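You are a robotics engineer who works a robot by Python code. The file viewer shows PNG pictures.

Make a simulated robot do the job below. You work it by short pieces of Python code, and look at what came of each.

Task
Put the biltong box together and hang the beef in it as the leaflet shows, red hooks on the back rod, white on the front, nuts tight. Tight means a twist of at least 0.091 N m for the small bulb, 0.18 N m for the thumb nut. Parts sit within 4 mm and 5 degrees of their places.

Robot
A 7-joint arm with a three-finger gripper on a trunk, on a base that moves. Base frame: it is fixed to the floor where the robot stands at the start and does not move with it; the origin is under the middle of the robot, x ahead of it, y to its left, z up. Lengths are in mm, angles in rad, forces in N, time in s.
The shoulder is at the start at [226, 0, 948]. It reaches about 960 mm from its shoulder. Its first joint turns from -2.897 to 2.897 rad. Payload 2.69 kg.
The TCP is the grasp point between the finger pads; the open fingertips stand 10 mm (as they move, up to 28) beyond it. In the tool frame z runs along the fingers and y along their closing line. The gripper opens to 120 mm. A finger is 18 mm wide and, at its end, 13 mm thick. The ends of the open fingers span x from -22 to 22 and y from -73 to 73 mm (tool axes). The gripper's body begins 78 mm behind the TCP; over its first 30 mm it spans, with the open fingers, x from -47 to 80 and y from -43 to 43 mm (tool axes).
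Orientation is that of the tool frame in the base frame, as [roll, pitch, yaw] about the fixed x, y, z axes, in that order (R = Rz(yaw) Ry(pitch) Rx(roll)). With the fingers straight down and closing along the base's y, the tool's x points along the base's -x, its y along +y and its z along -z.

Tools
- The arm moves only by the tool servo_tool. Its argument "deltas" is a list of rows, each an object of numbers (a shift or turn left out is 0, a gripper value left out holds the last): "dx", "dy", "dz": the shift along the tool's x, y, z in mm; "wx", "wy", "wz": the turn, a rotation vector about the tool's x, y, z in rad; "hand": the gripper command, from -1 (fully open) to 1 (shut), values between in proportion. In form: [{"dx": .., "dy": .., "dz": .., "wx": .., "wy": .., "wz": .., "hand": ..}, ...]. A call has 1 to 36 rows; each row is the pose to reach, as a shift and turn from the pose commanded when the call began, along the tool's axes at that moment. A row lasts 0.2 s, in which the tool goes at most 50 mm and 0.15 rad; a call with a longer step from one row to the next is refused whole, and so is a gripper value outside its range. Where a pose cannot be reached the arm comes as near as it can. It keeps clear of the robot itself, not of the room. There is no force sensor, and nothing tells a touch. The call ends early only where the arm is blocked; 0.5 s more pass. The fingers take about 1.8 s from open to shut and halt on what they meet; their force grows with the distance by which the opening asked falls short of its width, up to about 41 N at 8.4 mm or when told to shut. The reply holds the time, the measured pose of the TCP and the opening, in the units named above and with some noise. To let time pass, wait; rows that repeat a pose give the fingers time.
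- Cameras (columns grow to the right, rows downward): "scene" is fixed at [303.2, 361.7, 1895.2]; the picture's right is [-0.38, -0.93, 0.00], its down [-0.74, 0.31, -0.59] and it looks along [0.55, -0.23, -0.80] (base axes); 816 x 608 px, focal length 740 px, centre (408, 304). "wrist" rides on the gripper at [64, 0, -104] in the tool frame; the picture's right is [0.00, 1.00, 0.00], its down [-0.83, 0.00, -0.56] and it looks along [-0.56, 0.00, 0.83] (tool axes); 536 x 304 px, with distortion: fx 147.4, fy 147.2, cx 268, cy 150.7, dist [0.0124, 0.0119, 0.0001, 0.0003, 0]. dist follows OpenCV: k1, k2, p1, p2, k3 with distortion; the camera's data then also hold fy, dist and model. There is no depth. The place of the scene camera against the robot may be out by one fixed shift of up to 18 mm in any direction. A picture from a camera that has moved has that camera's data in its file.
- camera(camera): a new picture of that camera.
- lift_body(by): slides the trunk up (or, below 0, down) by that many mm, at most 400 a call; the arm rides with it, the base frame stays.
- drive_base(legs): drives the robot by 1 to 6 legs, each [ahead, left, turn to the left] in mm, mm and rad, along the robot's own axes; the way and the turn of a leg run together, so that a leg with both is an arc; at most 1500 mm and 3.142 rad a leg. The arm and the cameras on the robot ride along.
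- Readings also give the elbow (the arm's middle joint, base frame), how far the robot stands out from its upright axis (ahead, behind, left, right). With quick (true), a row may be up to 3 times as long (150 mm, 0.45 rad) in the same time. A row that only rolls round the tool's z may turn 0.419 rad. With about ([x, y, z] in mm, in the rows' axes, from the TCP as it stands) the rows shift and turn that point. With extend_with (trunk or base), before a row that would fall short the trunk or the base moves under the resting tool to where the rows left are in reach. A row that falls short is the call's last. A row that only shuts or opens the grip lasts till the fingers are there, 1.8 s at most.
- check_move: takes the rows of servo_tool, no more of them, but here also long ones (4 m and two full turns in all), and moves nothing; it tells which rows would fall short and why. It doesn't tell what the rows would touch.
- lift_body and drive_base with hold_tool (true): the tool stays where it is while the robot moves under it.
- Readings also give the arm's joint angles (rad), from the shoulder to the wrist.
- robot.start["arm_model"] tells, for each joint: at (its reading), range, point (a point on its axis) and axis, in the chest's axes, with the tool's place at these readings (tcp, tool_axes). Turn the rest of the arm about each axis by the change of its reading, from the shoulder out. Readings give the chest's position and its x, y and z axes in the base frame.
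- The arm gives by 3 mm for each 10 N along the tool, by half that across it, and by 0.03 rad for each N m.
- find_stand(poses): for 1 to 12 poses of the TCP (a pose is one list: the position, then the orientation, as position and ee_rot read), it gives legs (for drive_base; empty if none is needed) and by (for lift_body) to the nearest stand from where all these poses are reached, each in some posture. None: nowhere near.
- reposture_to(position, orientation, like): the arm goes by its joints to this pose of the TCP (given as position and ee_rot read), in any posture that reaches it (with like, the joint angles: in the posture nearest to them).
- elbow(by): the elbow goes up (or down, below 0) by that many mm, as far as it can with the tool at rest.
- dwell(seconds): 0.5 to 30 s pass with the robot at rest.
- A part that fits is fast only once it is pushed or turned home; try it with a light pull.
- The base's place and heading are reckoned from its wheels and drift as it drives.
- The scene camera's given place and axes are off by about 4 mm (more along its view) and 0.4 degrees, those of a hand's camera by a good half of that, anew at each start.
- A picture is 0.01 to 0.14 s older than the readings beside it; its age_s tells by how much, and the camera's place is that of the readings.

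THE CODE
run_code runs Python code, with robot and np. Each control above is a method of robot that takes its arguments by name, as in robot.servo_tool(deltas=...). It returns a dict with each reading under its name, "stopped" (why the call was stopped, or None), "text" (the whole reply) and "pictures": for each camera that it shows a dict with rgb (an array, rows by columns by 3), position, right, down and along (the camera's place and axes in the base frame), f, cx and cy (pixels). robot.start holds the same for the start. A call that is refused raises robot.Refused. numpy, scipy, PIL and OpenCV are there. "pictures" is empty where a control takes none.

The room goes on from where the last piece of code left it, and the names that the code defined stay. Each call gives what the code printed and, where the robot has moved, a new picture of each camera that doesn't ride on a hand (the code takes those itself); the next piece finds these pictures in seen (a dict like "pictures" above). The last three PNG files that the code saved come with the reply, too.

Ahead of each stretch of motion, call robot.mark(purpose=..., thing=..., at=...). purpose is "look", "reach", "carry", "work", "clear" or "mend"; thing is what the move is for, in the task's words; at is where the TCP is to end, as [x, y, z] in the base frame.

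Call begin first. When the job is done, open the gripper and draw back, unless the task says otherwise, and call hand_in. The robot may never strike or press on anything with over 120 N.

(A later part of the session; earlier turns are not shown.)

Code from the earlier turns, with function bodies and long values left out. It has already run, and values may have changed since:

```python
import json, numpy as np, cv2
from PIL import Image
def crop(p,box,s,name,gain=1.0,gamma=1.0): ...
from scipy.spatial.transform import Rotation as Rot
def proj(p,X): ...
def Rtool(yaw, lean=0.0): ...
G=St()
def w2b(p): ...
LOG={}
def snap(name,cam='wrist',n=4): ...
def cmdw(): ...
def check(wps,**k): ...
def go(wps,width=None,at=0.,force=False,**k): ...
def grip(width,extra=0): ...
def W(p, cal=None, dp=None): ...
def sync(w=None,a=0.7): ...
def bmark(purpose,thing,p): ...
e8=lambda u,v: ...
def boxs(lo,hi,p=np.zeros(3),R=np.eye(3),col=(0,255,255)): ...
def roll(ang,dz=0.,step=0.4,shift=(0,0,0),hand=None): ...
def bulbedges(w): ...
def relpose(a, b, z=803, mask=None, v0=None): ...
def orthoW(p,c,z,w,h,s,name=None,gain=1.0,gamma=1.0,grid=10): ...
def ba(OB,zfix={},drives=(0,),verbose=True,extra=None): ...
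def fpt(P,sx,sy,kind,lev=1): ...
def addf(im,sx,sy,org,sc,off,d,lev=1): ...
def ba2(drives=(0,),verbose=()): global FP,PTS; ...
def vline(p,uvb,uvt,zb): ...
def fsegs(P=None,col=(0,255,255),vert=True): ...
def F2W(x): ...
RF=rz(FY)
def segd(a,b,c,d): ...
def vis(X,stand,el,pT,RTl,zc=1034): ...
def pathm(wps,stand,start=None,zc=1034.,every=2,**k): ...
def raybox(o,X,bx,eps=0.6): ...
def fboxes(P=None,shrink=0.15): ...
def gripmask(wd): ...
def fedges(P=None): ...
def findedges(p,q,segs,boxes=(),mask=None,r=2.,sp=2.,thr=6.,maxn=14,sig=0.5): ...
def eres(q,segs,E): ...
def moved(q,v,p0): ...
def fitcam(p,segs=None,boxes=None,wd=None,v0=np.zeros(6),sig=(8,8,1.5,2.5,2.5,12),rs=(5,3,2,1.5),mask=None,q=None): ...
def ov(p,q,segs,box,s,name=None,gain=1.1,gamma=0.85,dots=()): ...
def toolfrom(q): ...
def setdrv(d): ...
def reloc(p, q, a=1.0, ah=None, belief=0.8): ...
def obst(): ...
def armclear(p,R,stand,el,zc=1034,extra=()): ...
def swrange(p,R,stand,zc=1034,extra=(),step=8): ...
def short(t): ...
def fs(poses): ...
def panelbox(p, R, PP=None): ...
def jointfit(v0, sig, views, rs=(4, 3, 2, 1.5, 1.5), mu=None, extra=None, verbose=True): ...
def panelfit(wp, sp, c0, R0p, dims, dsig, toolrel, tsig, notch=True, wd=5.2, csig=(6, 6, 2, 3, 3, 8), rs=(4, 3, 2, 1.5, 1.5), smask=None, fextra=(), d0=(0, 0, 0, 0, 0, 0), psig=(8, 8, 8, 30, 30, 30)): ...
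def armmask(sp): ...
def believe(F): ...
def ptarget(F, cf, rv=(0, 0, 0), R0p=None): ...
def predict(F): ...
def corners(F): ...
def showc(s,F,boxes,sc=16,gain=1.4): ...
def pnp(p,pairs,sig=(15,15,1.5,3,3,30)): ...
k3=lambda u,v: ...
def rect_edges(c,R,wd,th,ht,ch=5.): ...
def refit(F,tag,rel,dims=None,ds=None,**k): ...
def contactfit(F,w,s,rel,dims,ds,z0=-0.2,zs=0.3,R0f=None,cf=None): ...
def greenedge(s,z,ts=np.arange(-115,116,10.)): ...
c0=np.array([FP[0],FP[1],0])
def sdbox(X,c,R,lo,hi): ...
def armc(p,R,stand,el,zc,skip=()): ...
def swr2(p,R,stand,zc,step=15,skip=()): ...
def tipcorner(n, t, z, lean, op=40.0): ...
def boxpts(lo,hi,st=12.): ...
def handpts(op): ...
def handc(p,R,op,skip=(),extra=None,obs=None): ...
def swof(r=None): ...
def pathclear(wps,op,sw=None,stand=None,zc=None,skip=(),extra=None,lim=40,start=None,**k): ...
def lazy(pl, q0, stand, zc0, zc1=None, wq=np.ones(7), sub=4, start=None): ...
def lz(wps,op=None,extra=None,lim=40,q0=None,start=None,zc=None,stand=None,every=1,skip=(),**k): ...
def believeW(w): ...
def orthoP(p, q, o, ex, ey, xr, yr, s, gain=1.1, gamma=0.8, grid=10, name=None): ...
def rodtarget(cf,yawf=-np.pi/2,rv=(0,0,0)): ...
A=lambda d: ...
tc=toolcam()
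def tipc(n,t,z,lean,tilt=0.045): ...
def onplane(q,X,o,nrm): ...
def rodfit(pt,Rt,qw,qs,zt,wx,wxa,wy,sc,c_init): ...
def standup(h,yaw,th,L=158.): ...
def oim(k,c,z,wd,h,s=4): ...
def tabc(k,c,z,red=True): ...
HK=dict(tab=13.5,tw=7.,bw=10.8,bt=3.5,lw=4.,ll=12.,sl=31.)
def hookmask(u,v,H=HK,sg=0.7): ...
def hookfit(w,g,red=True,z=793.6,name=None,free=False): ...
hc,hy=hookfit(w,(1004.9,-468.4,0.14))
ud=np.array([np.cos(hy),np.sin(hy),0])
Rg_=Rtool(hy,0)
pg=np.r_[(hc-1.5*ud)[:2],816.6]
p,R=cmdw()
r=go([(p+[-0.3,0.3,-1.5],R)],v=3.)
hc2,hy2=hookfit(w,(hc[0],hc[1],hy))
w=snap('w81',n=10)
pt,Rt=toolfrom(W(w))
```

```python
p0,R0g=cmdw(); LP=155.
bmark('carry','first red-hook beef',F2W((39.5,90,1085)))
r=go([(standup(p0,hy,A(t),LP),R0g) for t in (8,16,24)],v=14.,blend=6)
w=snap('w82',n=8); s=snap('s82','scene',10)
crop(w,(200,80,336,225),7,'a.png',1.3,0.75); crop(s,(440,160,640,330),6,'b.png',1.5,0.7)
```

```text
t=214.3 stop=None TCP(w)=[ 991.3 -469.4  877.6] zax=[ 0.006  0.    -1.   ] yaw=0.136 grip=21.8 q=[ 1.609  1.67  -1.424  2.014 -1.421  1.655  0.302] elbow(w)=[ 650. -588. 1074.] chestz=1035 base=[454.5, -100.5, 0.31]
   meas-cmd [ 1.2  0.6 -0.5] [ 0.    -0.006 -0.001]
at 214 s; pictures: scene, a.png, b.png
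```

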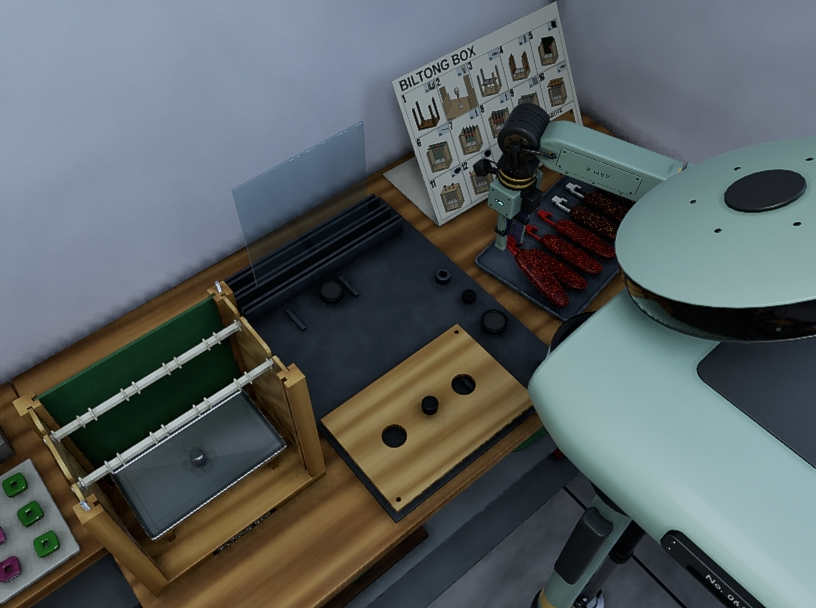

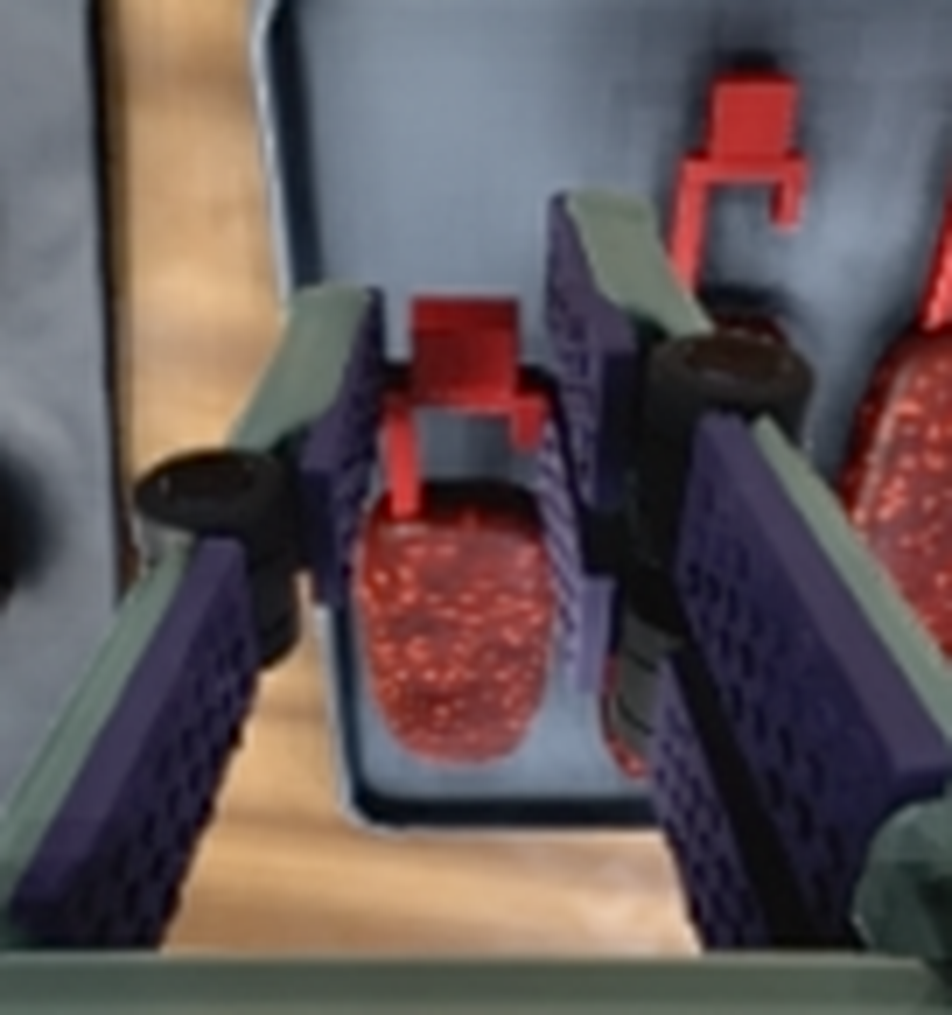

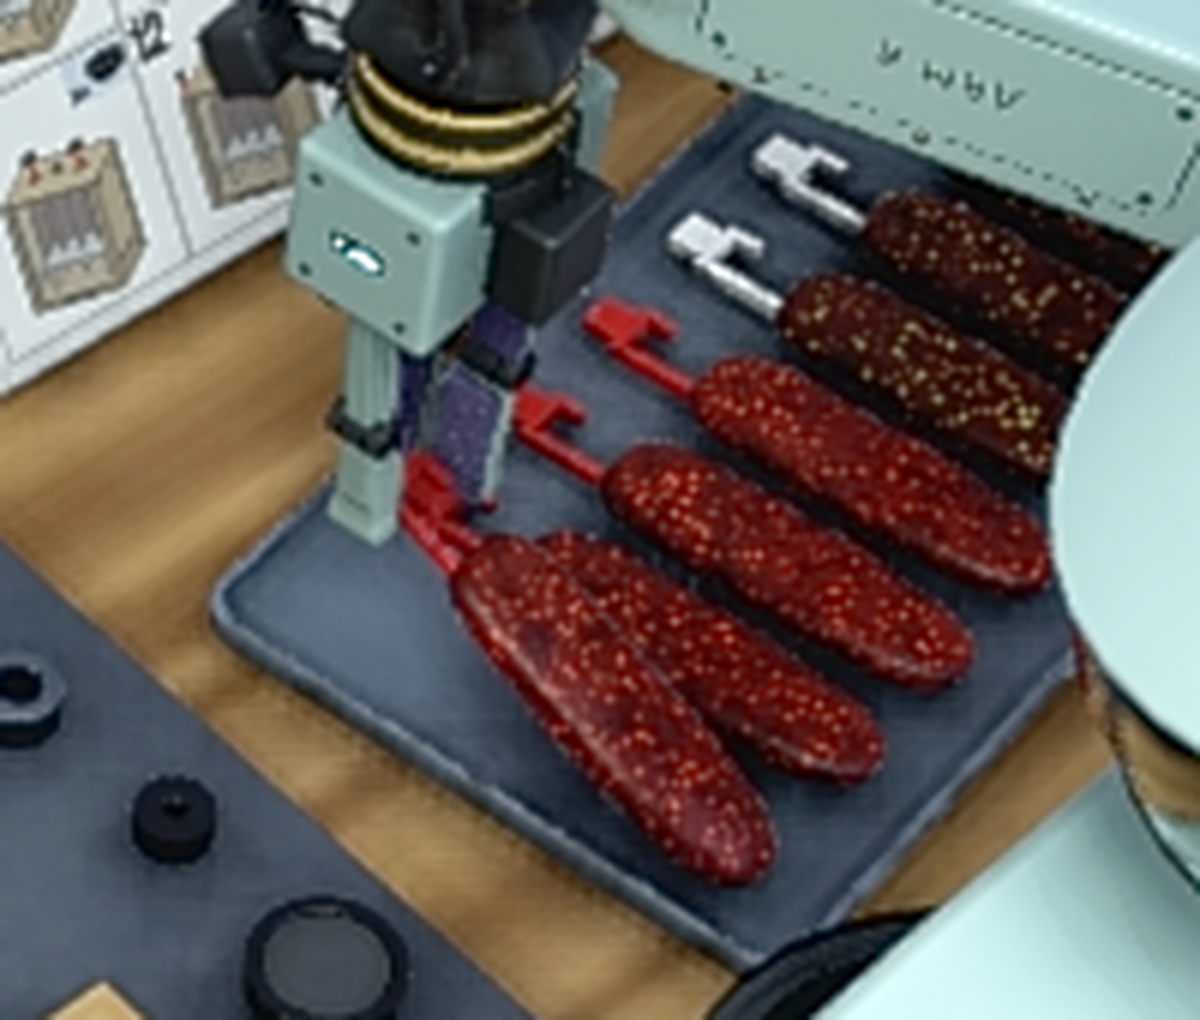

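```python
r=go([(standup(p0,hy,A(t),L),R0g) for t,L in ((32,154),(41,153),(50,152))],v=14.,blend=6)
w=snap('w83',n=8); s=snap('s83','scene',10)
HB=[((0,-7,-3),(13,7,3)),((-4.2,-11,-3),(0,11,3)),((-12,6.5,-3),(-4.2,11,3)),((-32,-11,-3),(-4.2,-6.5,3))]
def pieceT(x0,z0,a,y0=0.):
    # piece axes (u,v,w) in the tool frame
    return np.array([x0,y0,z0]),np.array([[np.cos(a),0,np.sin(a)],[0,1,0],[-np.sin(a),0,np.cos(a)]])
def psegs(o,R,beef=True):
    sg=[]
    for lo,hi in HB: sg+=boxs(lo,hi,o,R)
    if beef:
        us=np.array([-31,-34,-42,-60,-120,-145,-158,-164]); hw=np.array([6,11,15.5,18,18.5,16,11,4])
        for sgn in (1,-1):
            P=[o+R@np.array([u,sgn*h_,0]) for u,h_ in zip(us,hw)]; sg+=[(P[i],P[i+1],(255,255,0)) for i in range(len(P)-1)]
    return sg
def pivotguess(a,up=-7.,xp=-5.7,zp=25.): return xp-up*np.cos(a),zp+up*np.sin(a),a
ims=[]
for k,a in (('w81',0),('w82',24),('w83',50)):
    ims.append(ov(LOG[k],tc,psegs(*pieceT(*pivotguess(A(a)))),(238,105,298,200),8,gain=1.4,gamma=0.7))
Image.fromarray(np.hstack(ims)).save('a.png'); crop(s,(440,160,640,330),6,'b.png',1.5,0.7)
```

```text
t=216.1 stop=None TCP(w)=[ 949.9 -473.4  931.9] zax=[ 0.006  0.    -1.   ] yaw=0.136 grip=21.8 q=[ 1.726  1.775 -1.33   2.07  -1.276  1.674  0.269] elbow(w)=[ 610. -583. 1118.] chestz=1036 base=[454.5, -100.5, 0.31]
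   meas-cmd [0.3 2.2 0.4] [ 0.    -0.006 -0.001]
at 216 s; pictures: scene, a.png, b.png
```

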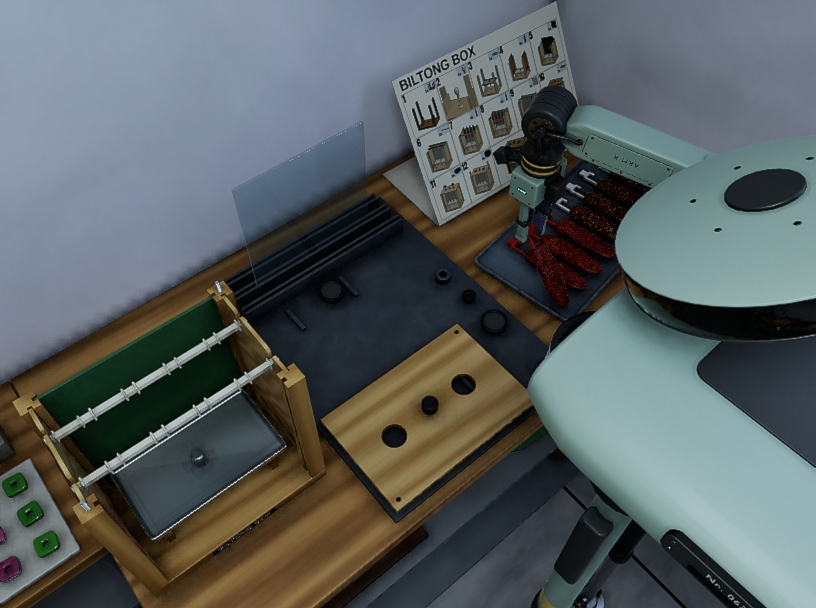

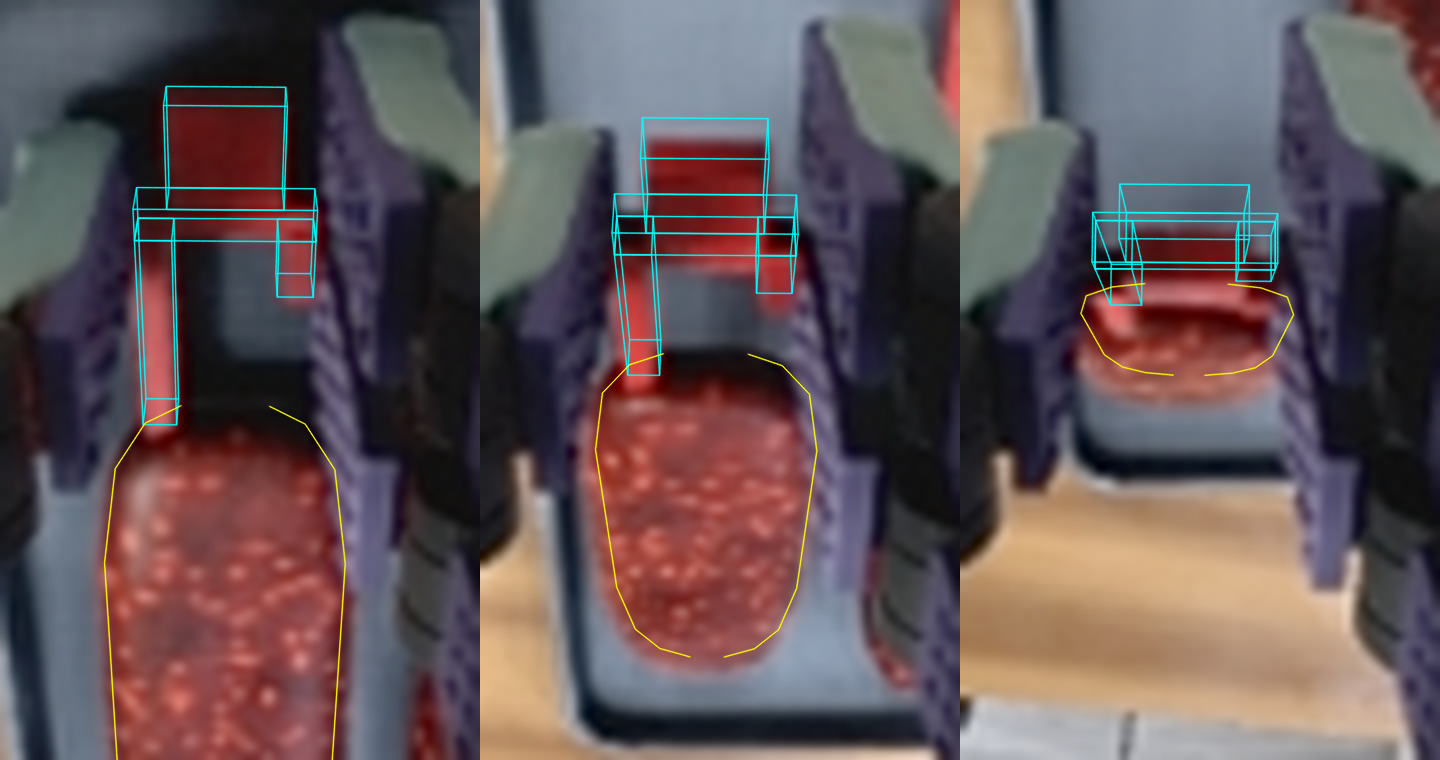

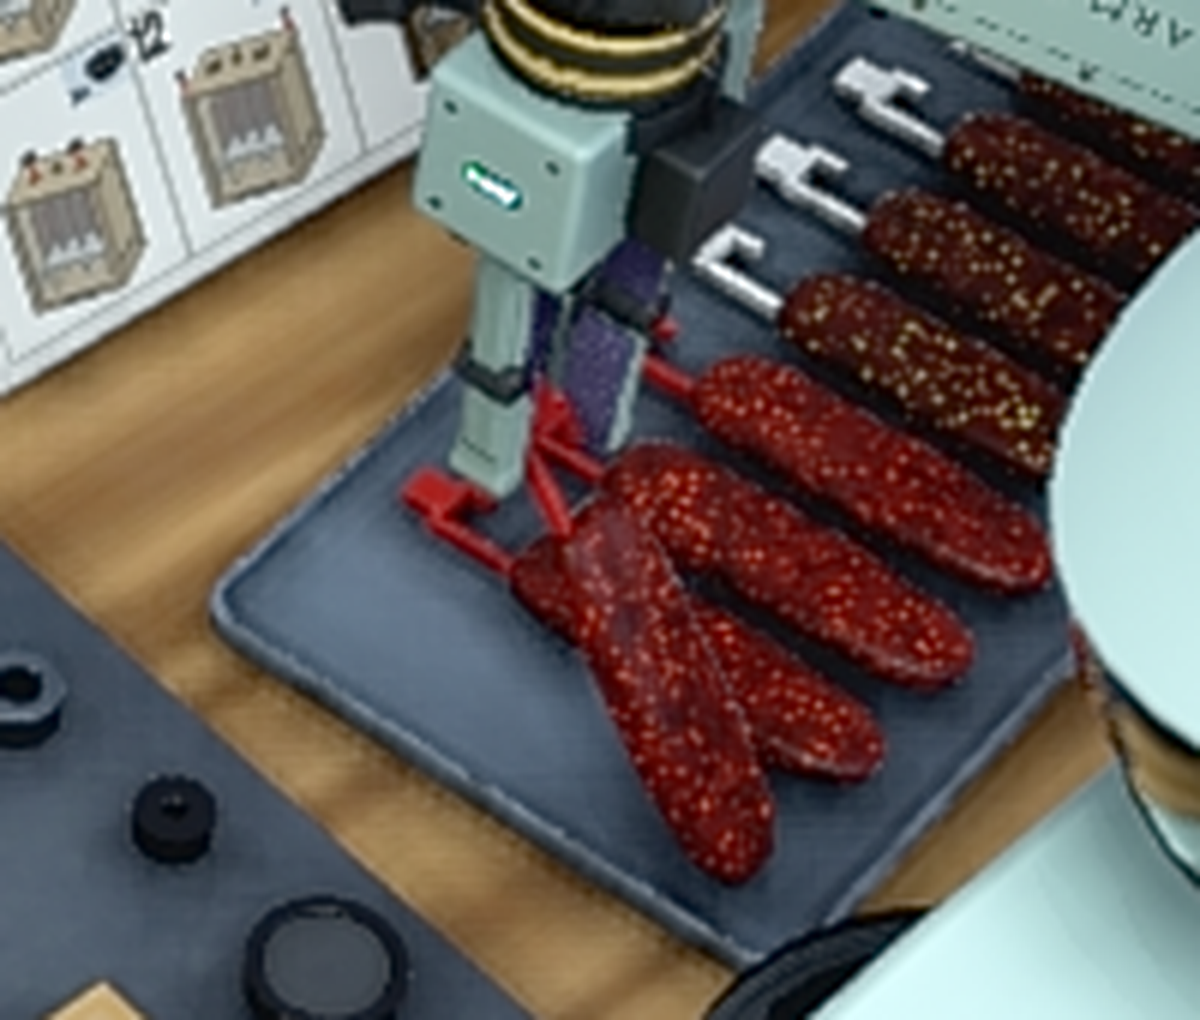

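```python
def fsg(pt,Rt,op=22.):
    h=op/2; return boxs((-9,-h-12,-10),(9,-h,28),pt,Rt,(0,255,0))+boxs((-21.5,h,-10),(-4.3,h+.1,28),pt,Rt,(255,0,255))+boxs((4.3,h,-10),(21.5,h+.1,28),pt,Rt,(255,0,255))
pt,Rt=toolfrom(W(w)); qs=W(s)
def view2(w,s,x0,z0,a,y0=0.,S=22,name='a.png',half=26):
    pt,Rt=toolfrom(W(w)); qs=W(s); o,R=pieceT(x0,z0,a,y0); c=proj(qs,pt+Rt@np.array([0,0,32.])).round().astype(int)
    box=(c[0]-half//2-2,c[1]-half+6,c[0]+half//2+6,c[1]+half-4)
    i0=ov(s,qs,[],box,S*0.8,gain=1.6,gamma=0.7); i1=ov(s,qs,psegs(pt+Rt@o,Rt@R)+fsg(pt,Rt),box,S*0.8,gain=1.6,gamma=0.7)
    i2=ov(w,tc,psegs(o,R),(248,115,288,115+int(i0.shape[0]/10)+1),10,gain=1.4,gamma=0.7)[:i0.shape[0]]
    Image.fromarray(np.hstack([i0,i1,i2])).save(name)
view2(w,s,-6.,18.,A(49))
ov(s,qs,psegs(pt+Rt@pieceT(-6,18,A(49))[0],Rt@pieceT(-6,18,A(49))[1]),(500,215,590,315),10,'b.png',1.6,0.7)
```

```text
at 216 s; pictures: a.png, b.png
```

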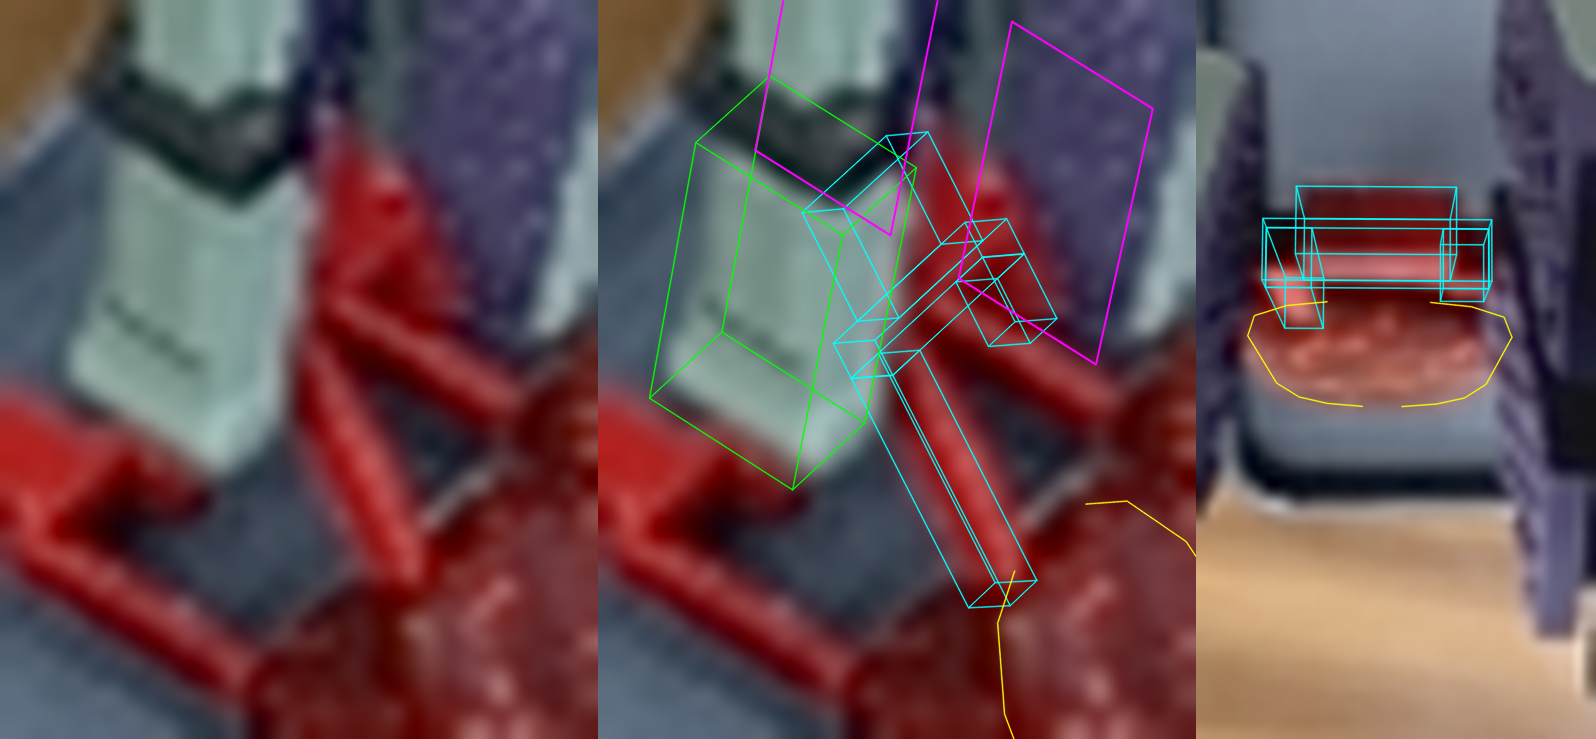

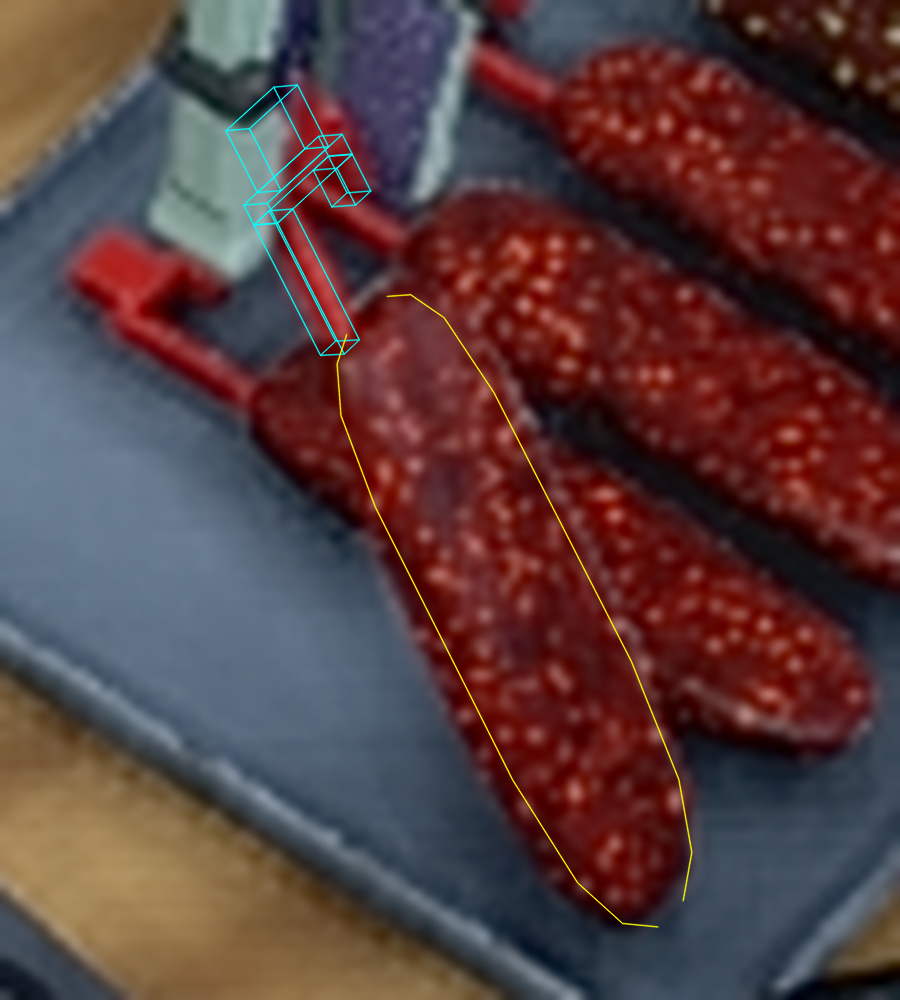

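```python
grip(17)
w=snap('w84',n=8); s=snap('s84','scene',12)
G.pc=(-6.,17.5,A(49),0.)
def piecetarget(cf,tilt=0.,pc=None):
    o,Rp_=pieceT(*(pc or G.pc)); Rn=RF@Rot.from_rotvec((tilt,0,0)).as_matrix()@np.array([[0,1,0],[0,0,1],[1,0,0.]]); Rt=Rn@Rp_.T
    return F2W(cf)-Rt@o,Rt
def pload(pc=None):
    o,Rp_=pieceT(*(pc or G.pc)); return o+boxpts((-164,-19,-7),(-30,19,7),10)@Rp_.T
view2(w,s,*G.pc)
ZE=1063+20.8
pH,RH=piecetarget((6,90,ZE)); print(pH,RH[:,2])
p,R=cmdw()
def carrypath(p,R,yaw,pH,RH):
    tl=max(min(pH[1]-60,135),85)
    return [(p+[14,4,28],Rtool(yaw+0.05,0.1)),((1000,p[1]+70,1050),Rtool(0.75,0.55)),((985,-200,1215),Rtool(1.4,0.72)),((pH[0],0,1283),RH),((pH[0],min(tl,pH[1]),1280),RH),(pH+[0,-min(15,max(0,pH[1]-tl)),55],RH),(pH,RH,0.6)]
wps=carrypath(p,R,hy,pH,RH)
O=lz(wps,22,pload(),every=2,lim=30); print(check(wps))
```

```text
t=216.6 stop=None TCP(w)=[ 949.8 -473.4  931.8] zax=[ 0.006  0.    -1.   ] yaw=0.136 grip=21.8 q=[ 1.726  1.775 -1.33   2.07  -1.276  1.676  0.269] elbow(w)=[ 610. -583. 1118.] chestz=1036 base=[454.4, -100.5, 0.31]
[ 970.071  277.54  1100.944] [ 0.008  0.656 -0.755]
u0.28 [ 954. -474.  939.] sw87 el[ 606. -581. 1117.] m0.33 q7=0.2  || 
u1.20 [ 971. -458.  978.] sw93 el[ 600. -582. 1107.] m0.37 q7=0.1  || 
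u1.55 [ 984. -435. 1010.] sw100 el[ 602. -586. 1086.] m0.40 q7=-0.1  || 
u1.91 [ 997. -412. 1042.] sw107 el[ 615. -589. 1065.] m0.43 q7=-0.2  || 
u2.23 [ 997. -358. 1088.] sw110 el[ 649. -587. 1076.] m0.41 q7=-0.3  || 
u2.53 [ 992. -297. 1137.] sw111 el[ 693. -578. 1100.] m0.40 q7=-0.3  || 
u2.82 [ 988. -236. 1186.] sw112 el[ 742. -558. 1128.] m0.39 q7=-0.3  || 
u3.15 [ 983. -170. 1225.] sw109 el[ 786. -528. 1160.] m0.32 q7=-0.3  || 
u3.52 [ 977.  -97. 1250.] sw102 el[ 818. -489. 1197.] m0.20 q7=-0.3  || 
u3.89 [ 972.  -23. 1275.] sw94 el[ 845. -438. 1233.] m0.08 q7=-0.3  || 
u4.40 [ 970.   54. 1282.] sw85 el[ 864. -383. 1259.] m-0.01 q7=-0.2  || frame:15load
u4.98 [ 970.  132. 1277.] sw78 el[ 878. -324. 1277.] m-0.09 q7=-0.2  || frame:11load
u5.43 [ 970.  190. 1226.] sw72 el[ 893. -292. 1270.] m-0.08 q7=-0.1  || frame:-39load
u5.87 [ 970.  246. 1172.] sw69 el[ 909. -254. 1259.] m-0.05 q7=-0.1  || frame:-94load
u6.59 [ 970.  271. 1124.] sw67 el[ 919. -237. 1247.] m-0.02 q7=-0.1  || frame:-73load
u7.00 [ 970.  278. 1101.] sw66 el[ 923. -234. 1240.] m-0.00 q7=-0.0  || frame:-67load
(31, 'every row is in reach')
at 217 s; pictures: scene, a.png
```

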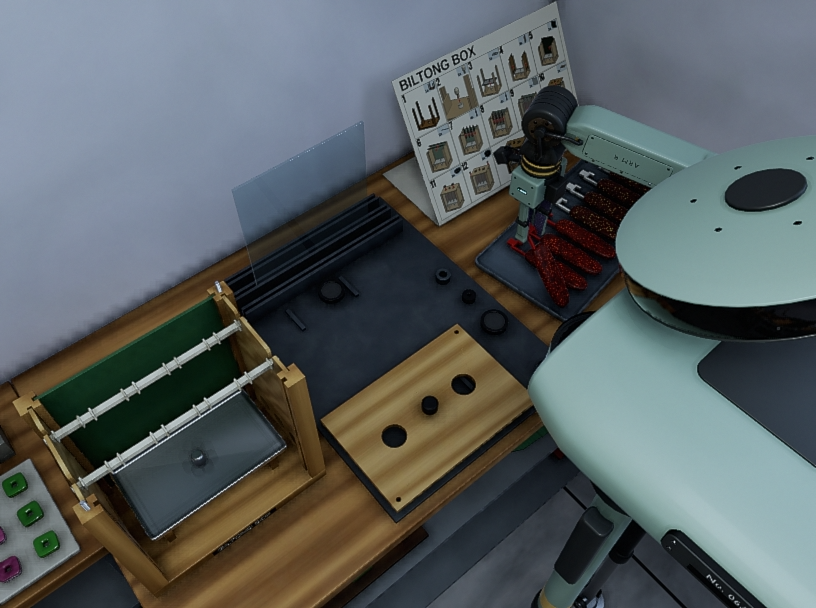

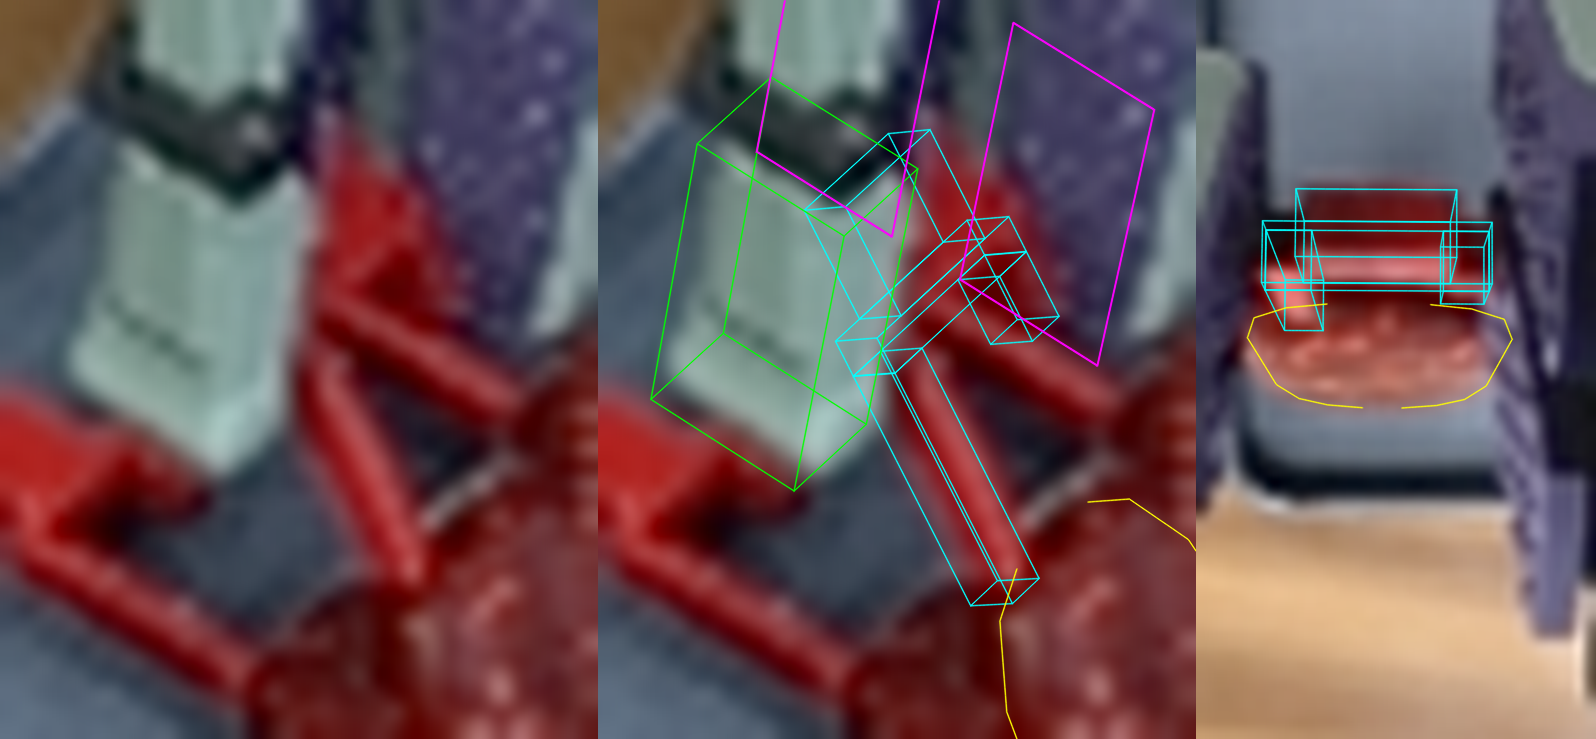

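```python
r=go(wps[:4]+[((pH[0],125,1283),RH)])
w=snap('w85',n=8); s=snap('s85','scene',12); sync(w)
pt,Rt=toolfrom(W(w)); qs=W(s); o,Rp_=pieceT(*G.pc)
c=proj(qs,pt+Rt@o).round().astype(int); box=(max(c[0]-50,0),c[1]-40,c[0]+110,c[1]+150)
i0=ov(s,qs,[],box,4,gain=1.5,gamma=0.7); i1=ov(s,qs,psegs(pt+Rt@o,Rt@Rp_)+fsg(pt,Rt),box,4,gain=1.5,gamma=0.7)
Image.fromarray(np.hstack([i0,i1])).save('a.png'); ov(w,tc,psegs(o,Rp_),(208,100,328,200),9,'b.png',gain=1.2,gamma=0.8)
```

```text
t=221.9 stop=None TCP(w)=[ 969.9  127.  1283. ] zax=[ 0.015  0.655 -0.756] yaw=1.563 grip=21.8 q=[ 0.244  1.979 -0.785  1.459 -1.141  1.616  0.023] elbow(w)=[ 942. -277. 1199.] chestz=1035 base=[454.4, -100.5, 0.31]
   meas-cmd [-0.2  2.   0. ] [-0.002 -0.008 -0.002]
   read-cmd [-0.2  2.   0. ]  cam-cmd [-1.   1.4 -0.2] [ 0.    -0.005 -0.004]
at 222 s; pictures: scene, a.png, b.png
```

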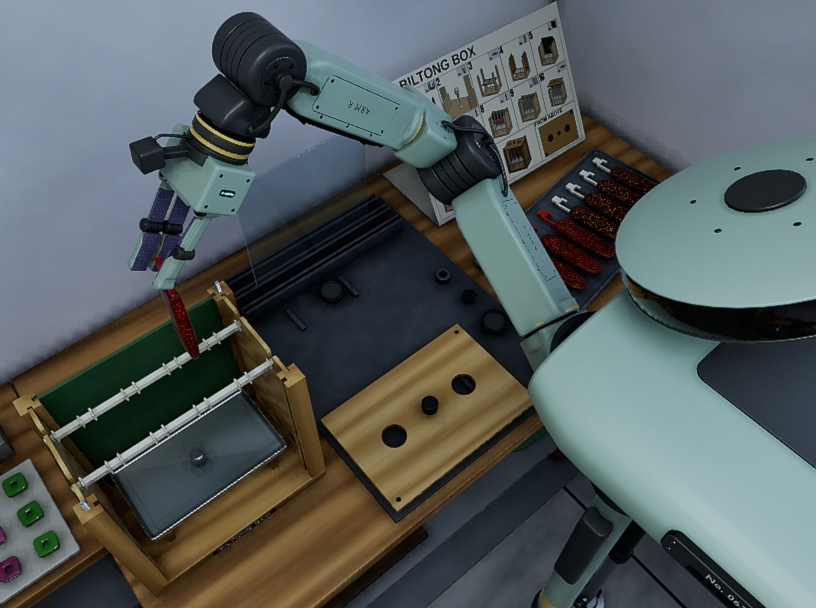

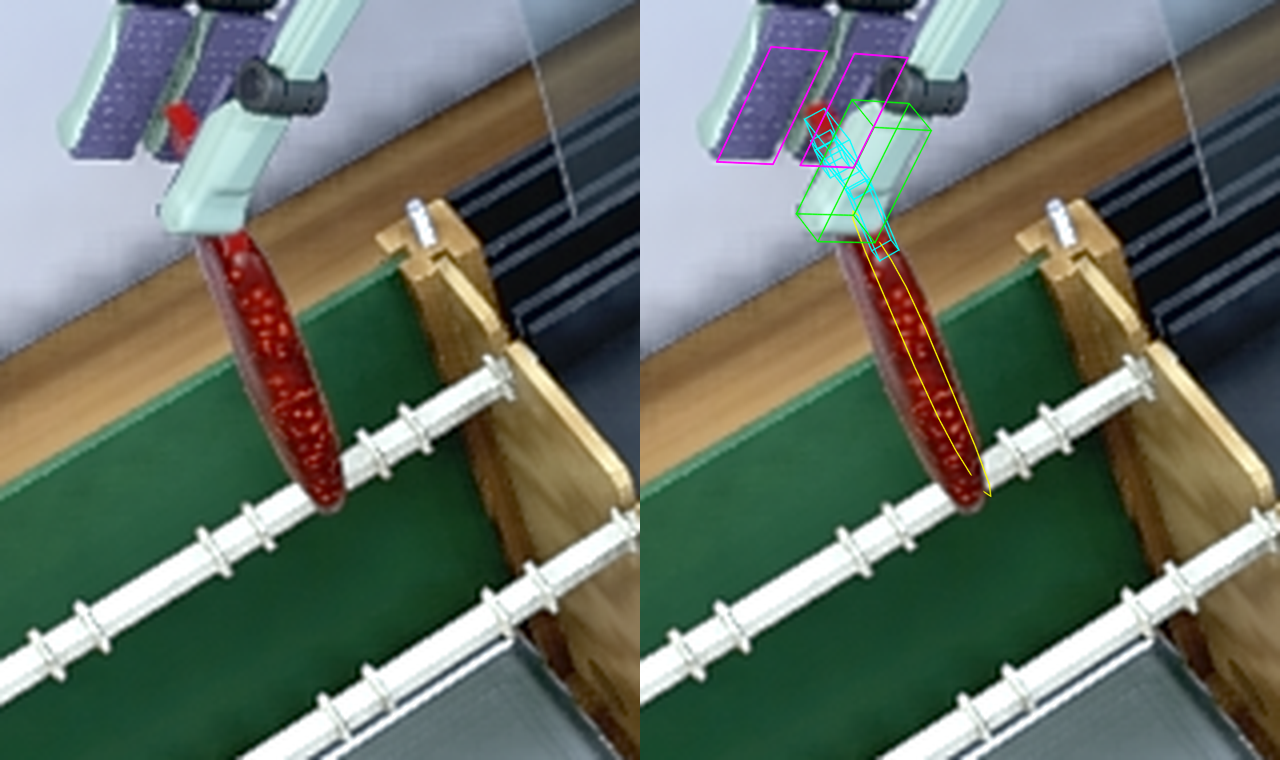

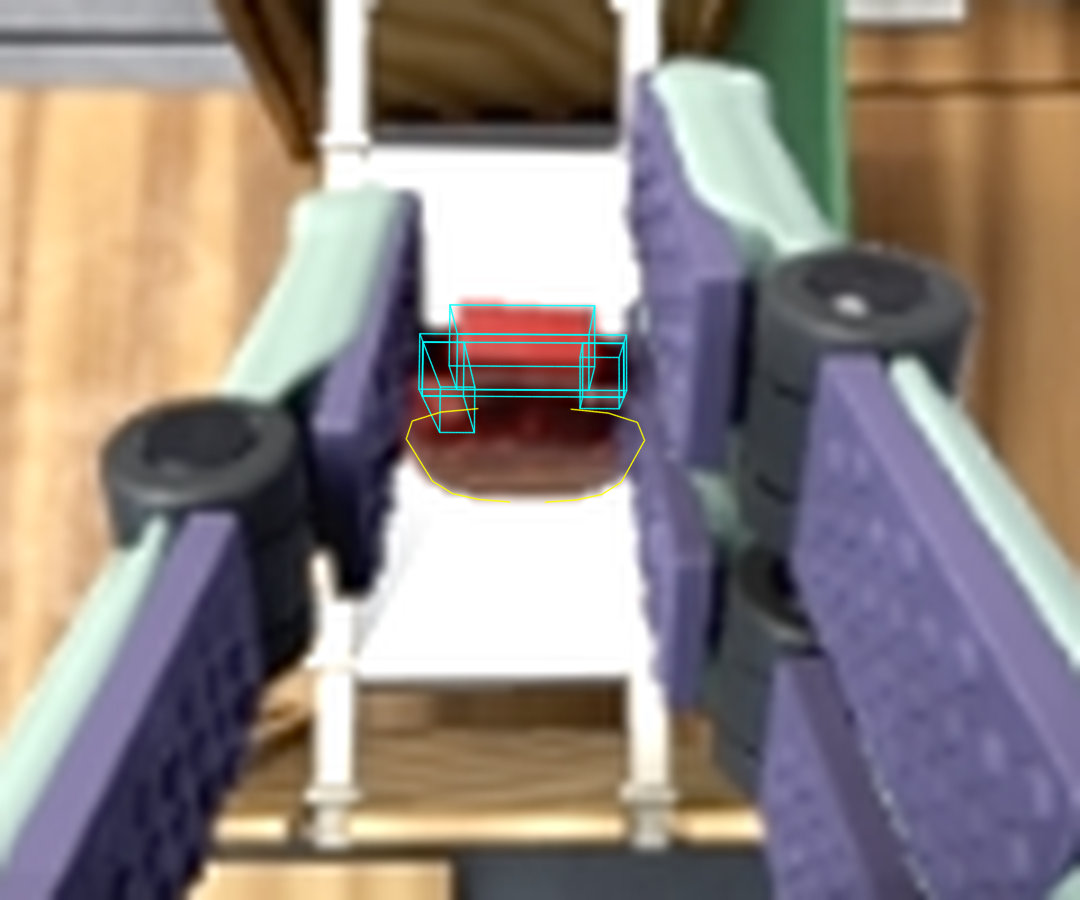

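```python
G.pc=(-5.7,17.8,A(51),0.)
pH,RH=piecetarget((8,90,ZE))
r=go([(pH+[-2,-18,60],RH),(pH,RH,0.6)],v=32.)
w=snap('w86',n=10); s=snap('s86','scene',16); sync(w)
RB=[(c0,RF,(n_-4,-143,1055),(n_+4,143,1063)) for n_ in (-40,39.3)]
v,qw=fitcam(w,boxes=fboxes()+G.inst+RB,wd=22,sig=(3,3,2,4,4,6),rs=(3,2,1.5))
pt,Rt=toolfrom(qw); o,Rp_=pieceT(*G.pc); print(RF.T@(pt+Rt@o-c0))
def rodsegs(n_):
    sg=boxs((n_-4,-143,1055),(n_+4,143,1063),c0,RF,(255,128,0))
    for t_ in (-131,-98,-82,-38,-22,22,38,82,98,131): sg+=boxs((n_-6.5,t_-1,1052.5),(n_+6.5,t_+1,1065.5),c0,RF,(255,128,0))
    return sg
qs=W(s); c=proj(qs,pt+Rt@o).round().astype(int); box=(max(c[0]-35,0),c[1]-35,c[0]+55,c[1]+100)
i0=ov(s,qs,[],box,7.5,gain=1.5,gamma=0.7); i1=ov(s,qs,psegs(pt+Rt@o,Rt@Rp_)+fsg(pt,Rt)+rodsegs(39.3),box,7.5,gain=1.5,gamma=0.7)
Image.fromarray(np.hstack([i0,i1])).save('a.png'); ov(w,qw,psegs(pt+Rt@o,Rt@Rp_)+rodsegs(39.3)+rodsegs(-40),(188,70,348,220),7,'b.png',gain=1.0,gamma=0.9)
```

```text
t=224.4 stop=None TCP(w)=[ 972.1  276.7 1099.9] zax=[ 0.005  0.63  -0.776] yaw=1.551 grip=21.8 q=[ 0.028  1.81  -1.157  1.569 -1.379  1.293  0.106] elbow(w)=[ 969. -201. 1133.] chestz=1035 base=[454.4, -100.5, 0.31]
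   meas-cmd [ 0.  -1.  -1.3] [ 0.001  0.006 -0.002]
   read-cmd [ 0.  -1.  -1.3]  cam-cmd [ 0.3 -1.  -1.2] [ 0.003  0.006 -0.005]
fit [ 0.17 -0.31  0.08 -3.25  0.23  2.55] n 106 med 0.18 sd [0.7  0.5  0.28 3.43 2.98 1.76]
[   8.334   88.332 1082.634]
at 224 s; pictures: scene, a.png, b.png
```

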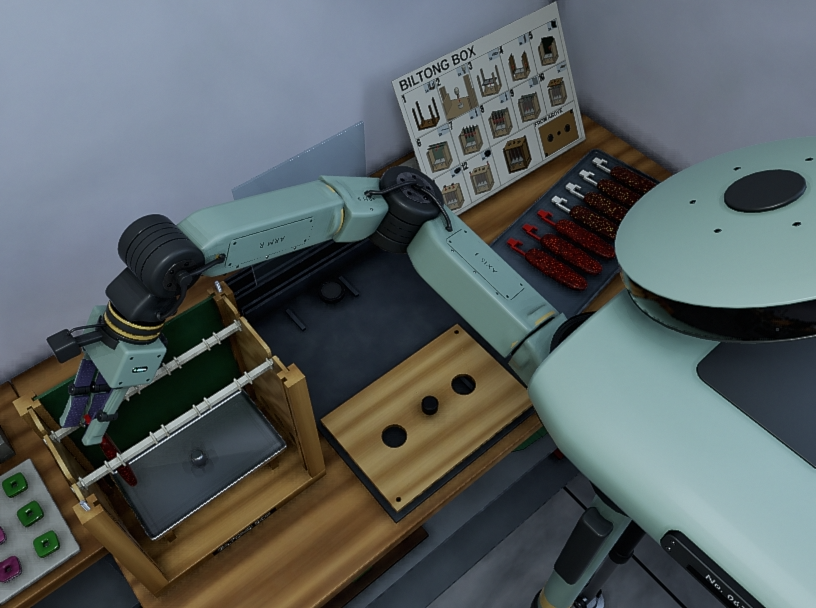

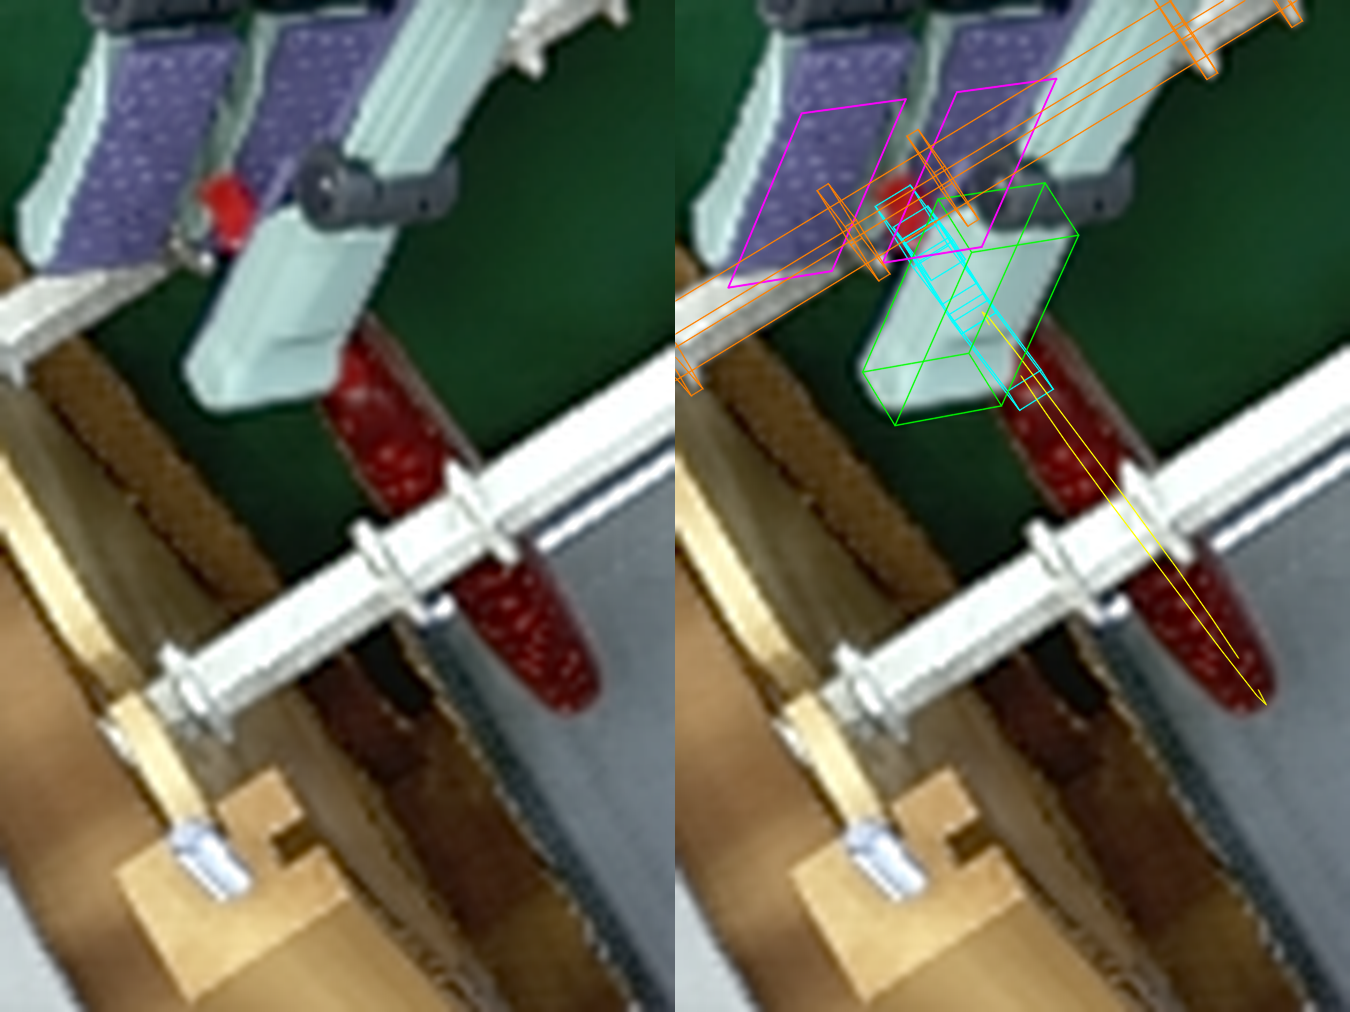

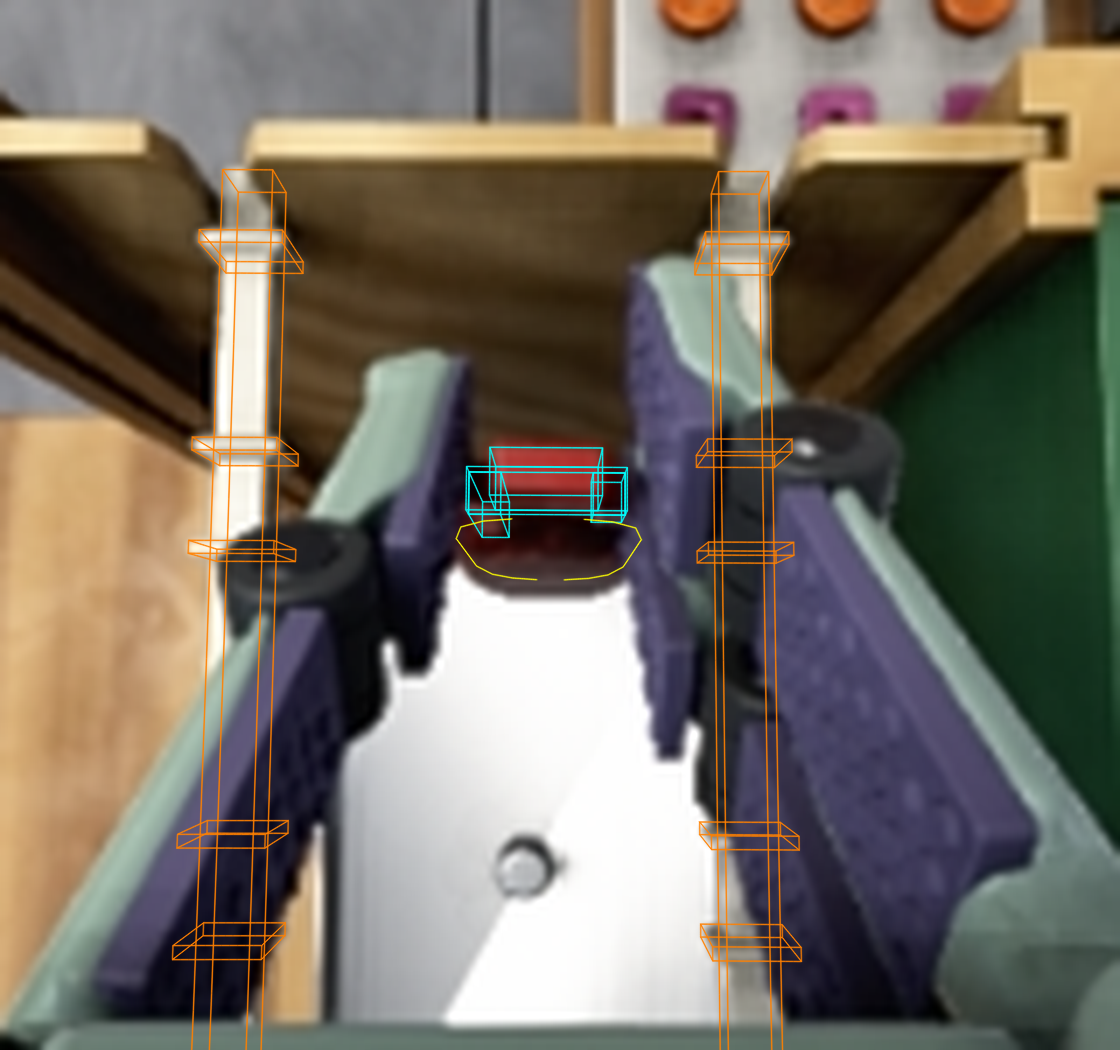

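```python
G.cmd=(w2b(pt),G.Rw.T@Rt)
a=piecetarget((16,89.6,1082.9)); b=piecetarget((39.4,89.6,1082.9))
r=go([a,b],v=9.,blend=4)
def hview(tag,n_,red=True,fit=True):
    w=snap('w'+tag,n=8); s=snap('s'+tag,'scene',12)
    v,qw=fitcam(w,boxes=fboxes()+G.inst+RB,sig=(3,3,2,4,4,6),rs=(3,2,1.5)) if fit else (None,W(w))
    pt,Rt=toolfrom(qw); o,Rp_=pieceT(*G.pc); print('origin',(RF.T@(pt+Rt@o-c0)).round(1),'tool-cmd',(pt-cmdw()[0]).round(1))
    qs=W(s); c=proj(qs,pt+Rt@o).round().astype(int); box=(max(c[0]-30,0),c[1]-35,max(c[0]-30,0)+80,c[1]+105)
    i0=ov(s,qs,[],box,6,gain=1.5,gamma=0.7); i1=ov(s,qs,psegs(pt+Rt@o,Rt@Rp_)+rodsegs(n_),box,6,gain=1.5,gamma=0.7)
    i2=ov(w,qw,psegs(pt+Rt@o,Rt@Rp_)+rodsegs(n_),(238,95,298,200),8,gain=1.0,gamma=0.9)
    Image.fromarray(np.hstack([i0,i1,i2])).save('a.png'); return w,s,pt,Rt
w,s,pt,Rt=hview('87',39.3)
```

```text
t=226.0 stop=None TCP(w)=[1004.7  279.7 1098.4] zax=[ 0.014  0.631 -0.776] yaw=1.562 grip=21.8 q=[ 0.014  1.803 -1.166  1.482 -1.377  1.302  0.019] elbow(w)=[ 968. -194. 1130.] chestz=1035 base=[454.4, -100.5, 0.31]
   meas-cmd [ 1.3  2.8 -1.9] [ 0.002 -0.007 -0.001]
fit [-0.19  1.07 -0.16 -2.44  1.07  3.04] n 111 med 0.15 sd [0.67 0.39 0.37 2.9  3.06 1.78]
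origin [  39.3   90.9 1082.4] tool-cmd [-0.1  1.3 -0.5]
at 226 s; pictures: scene, a.png
```

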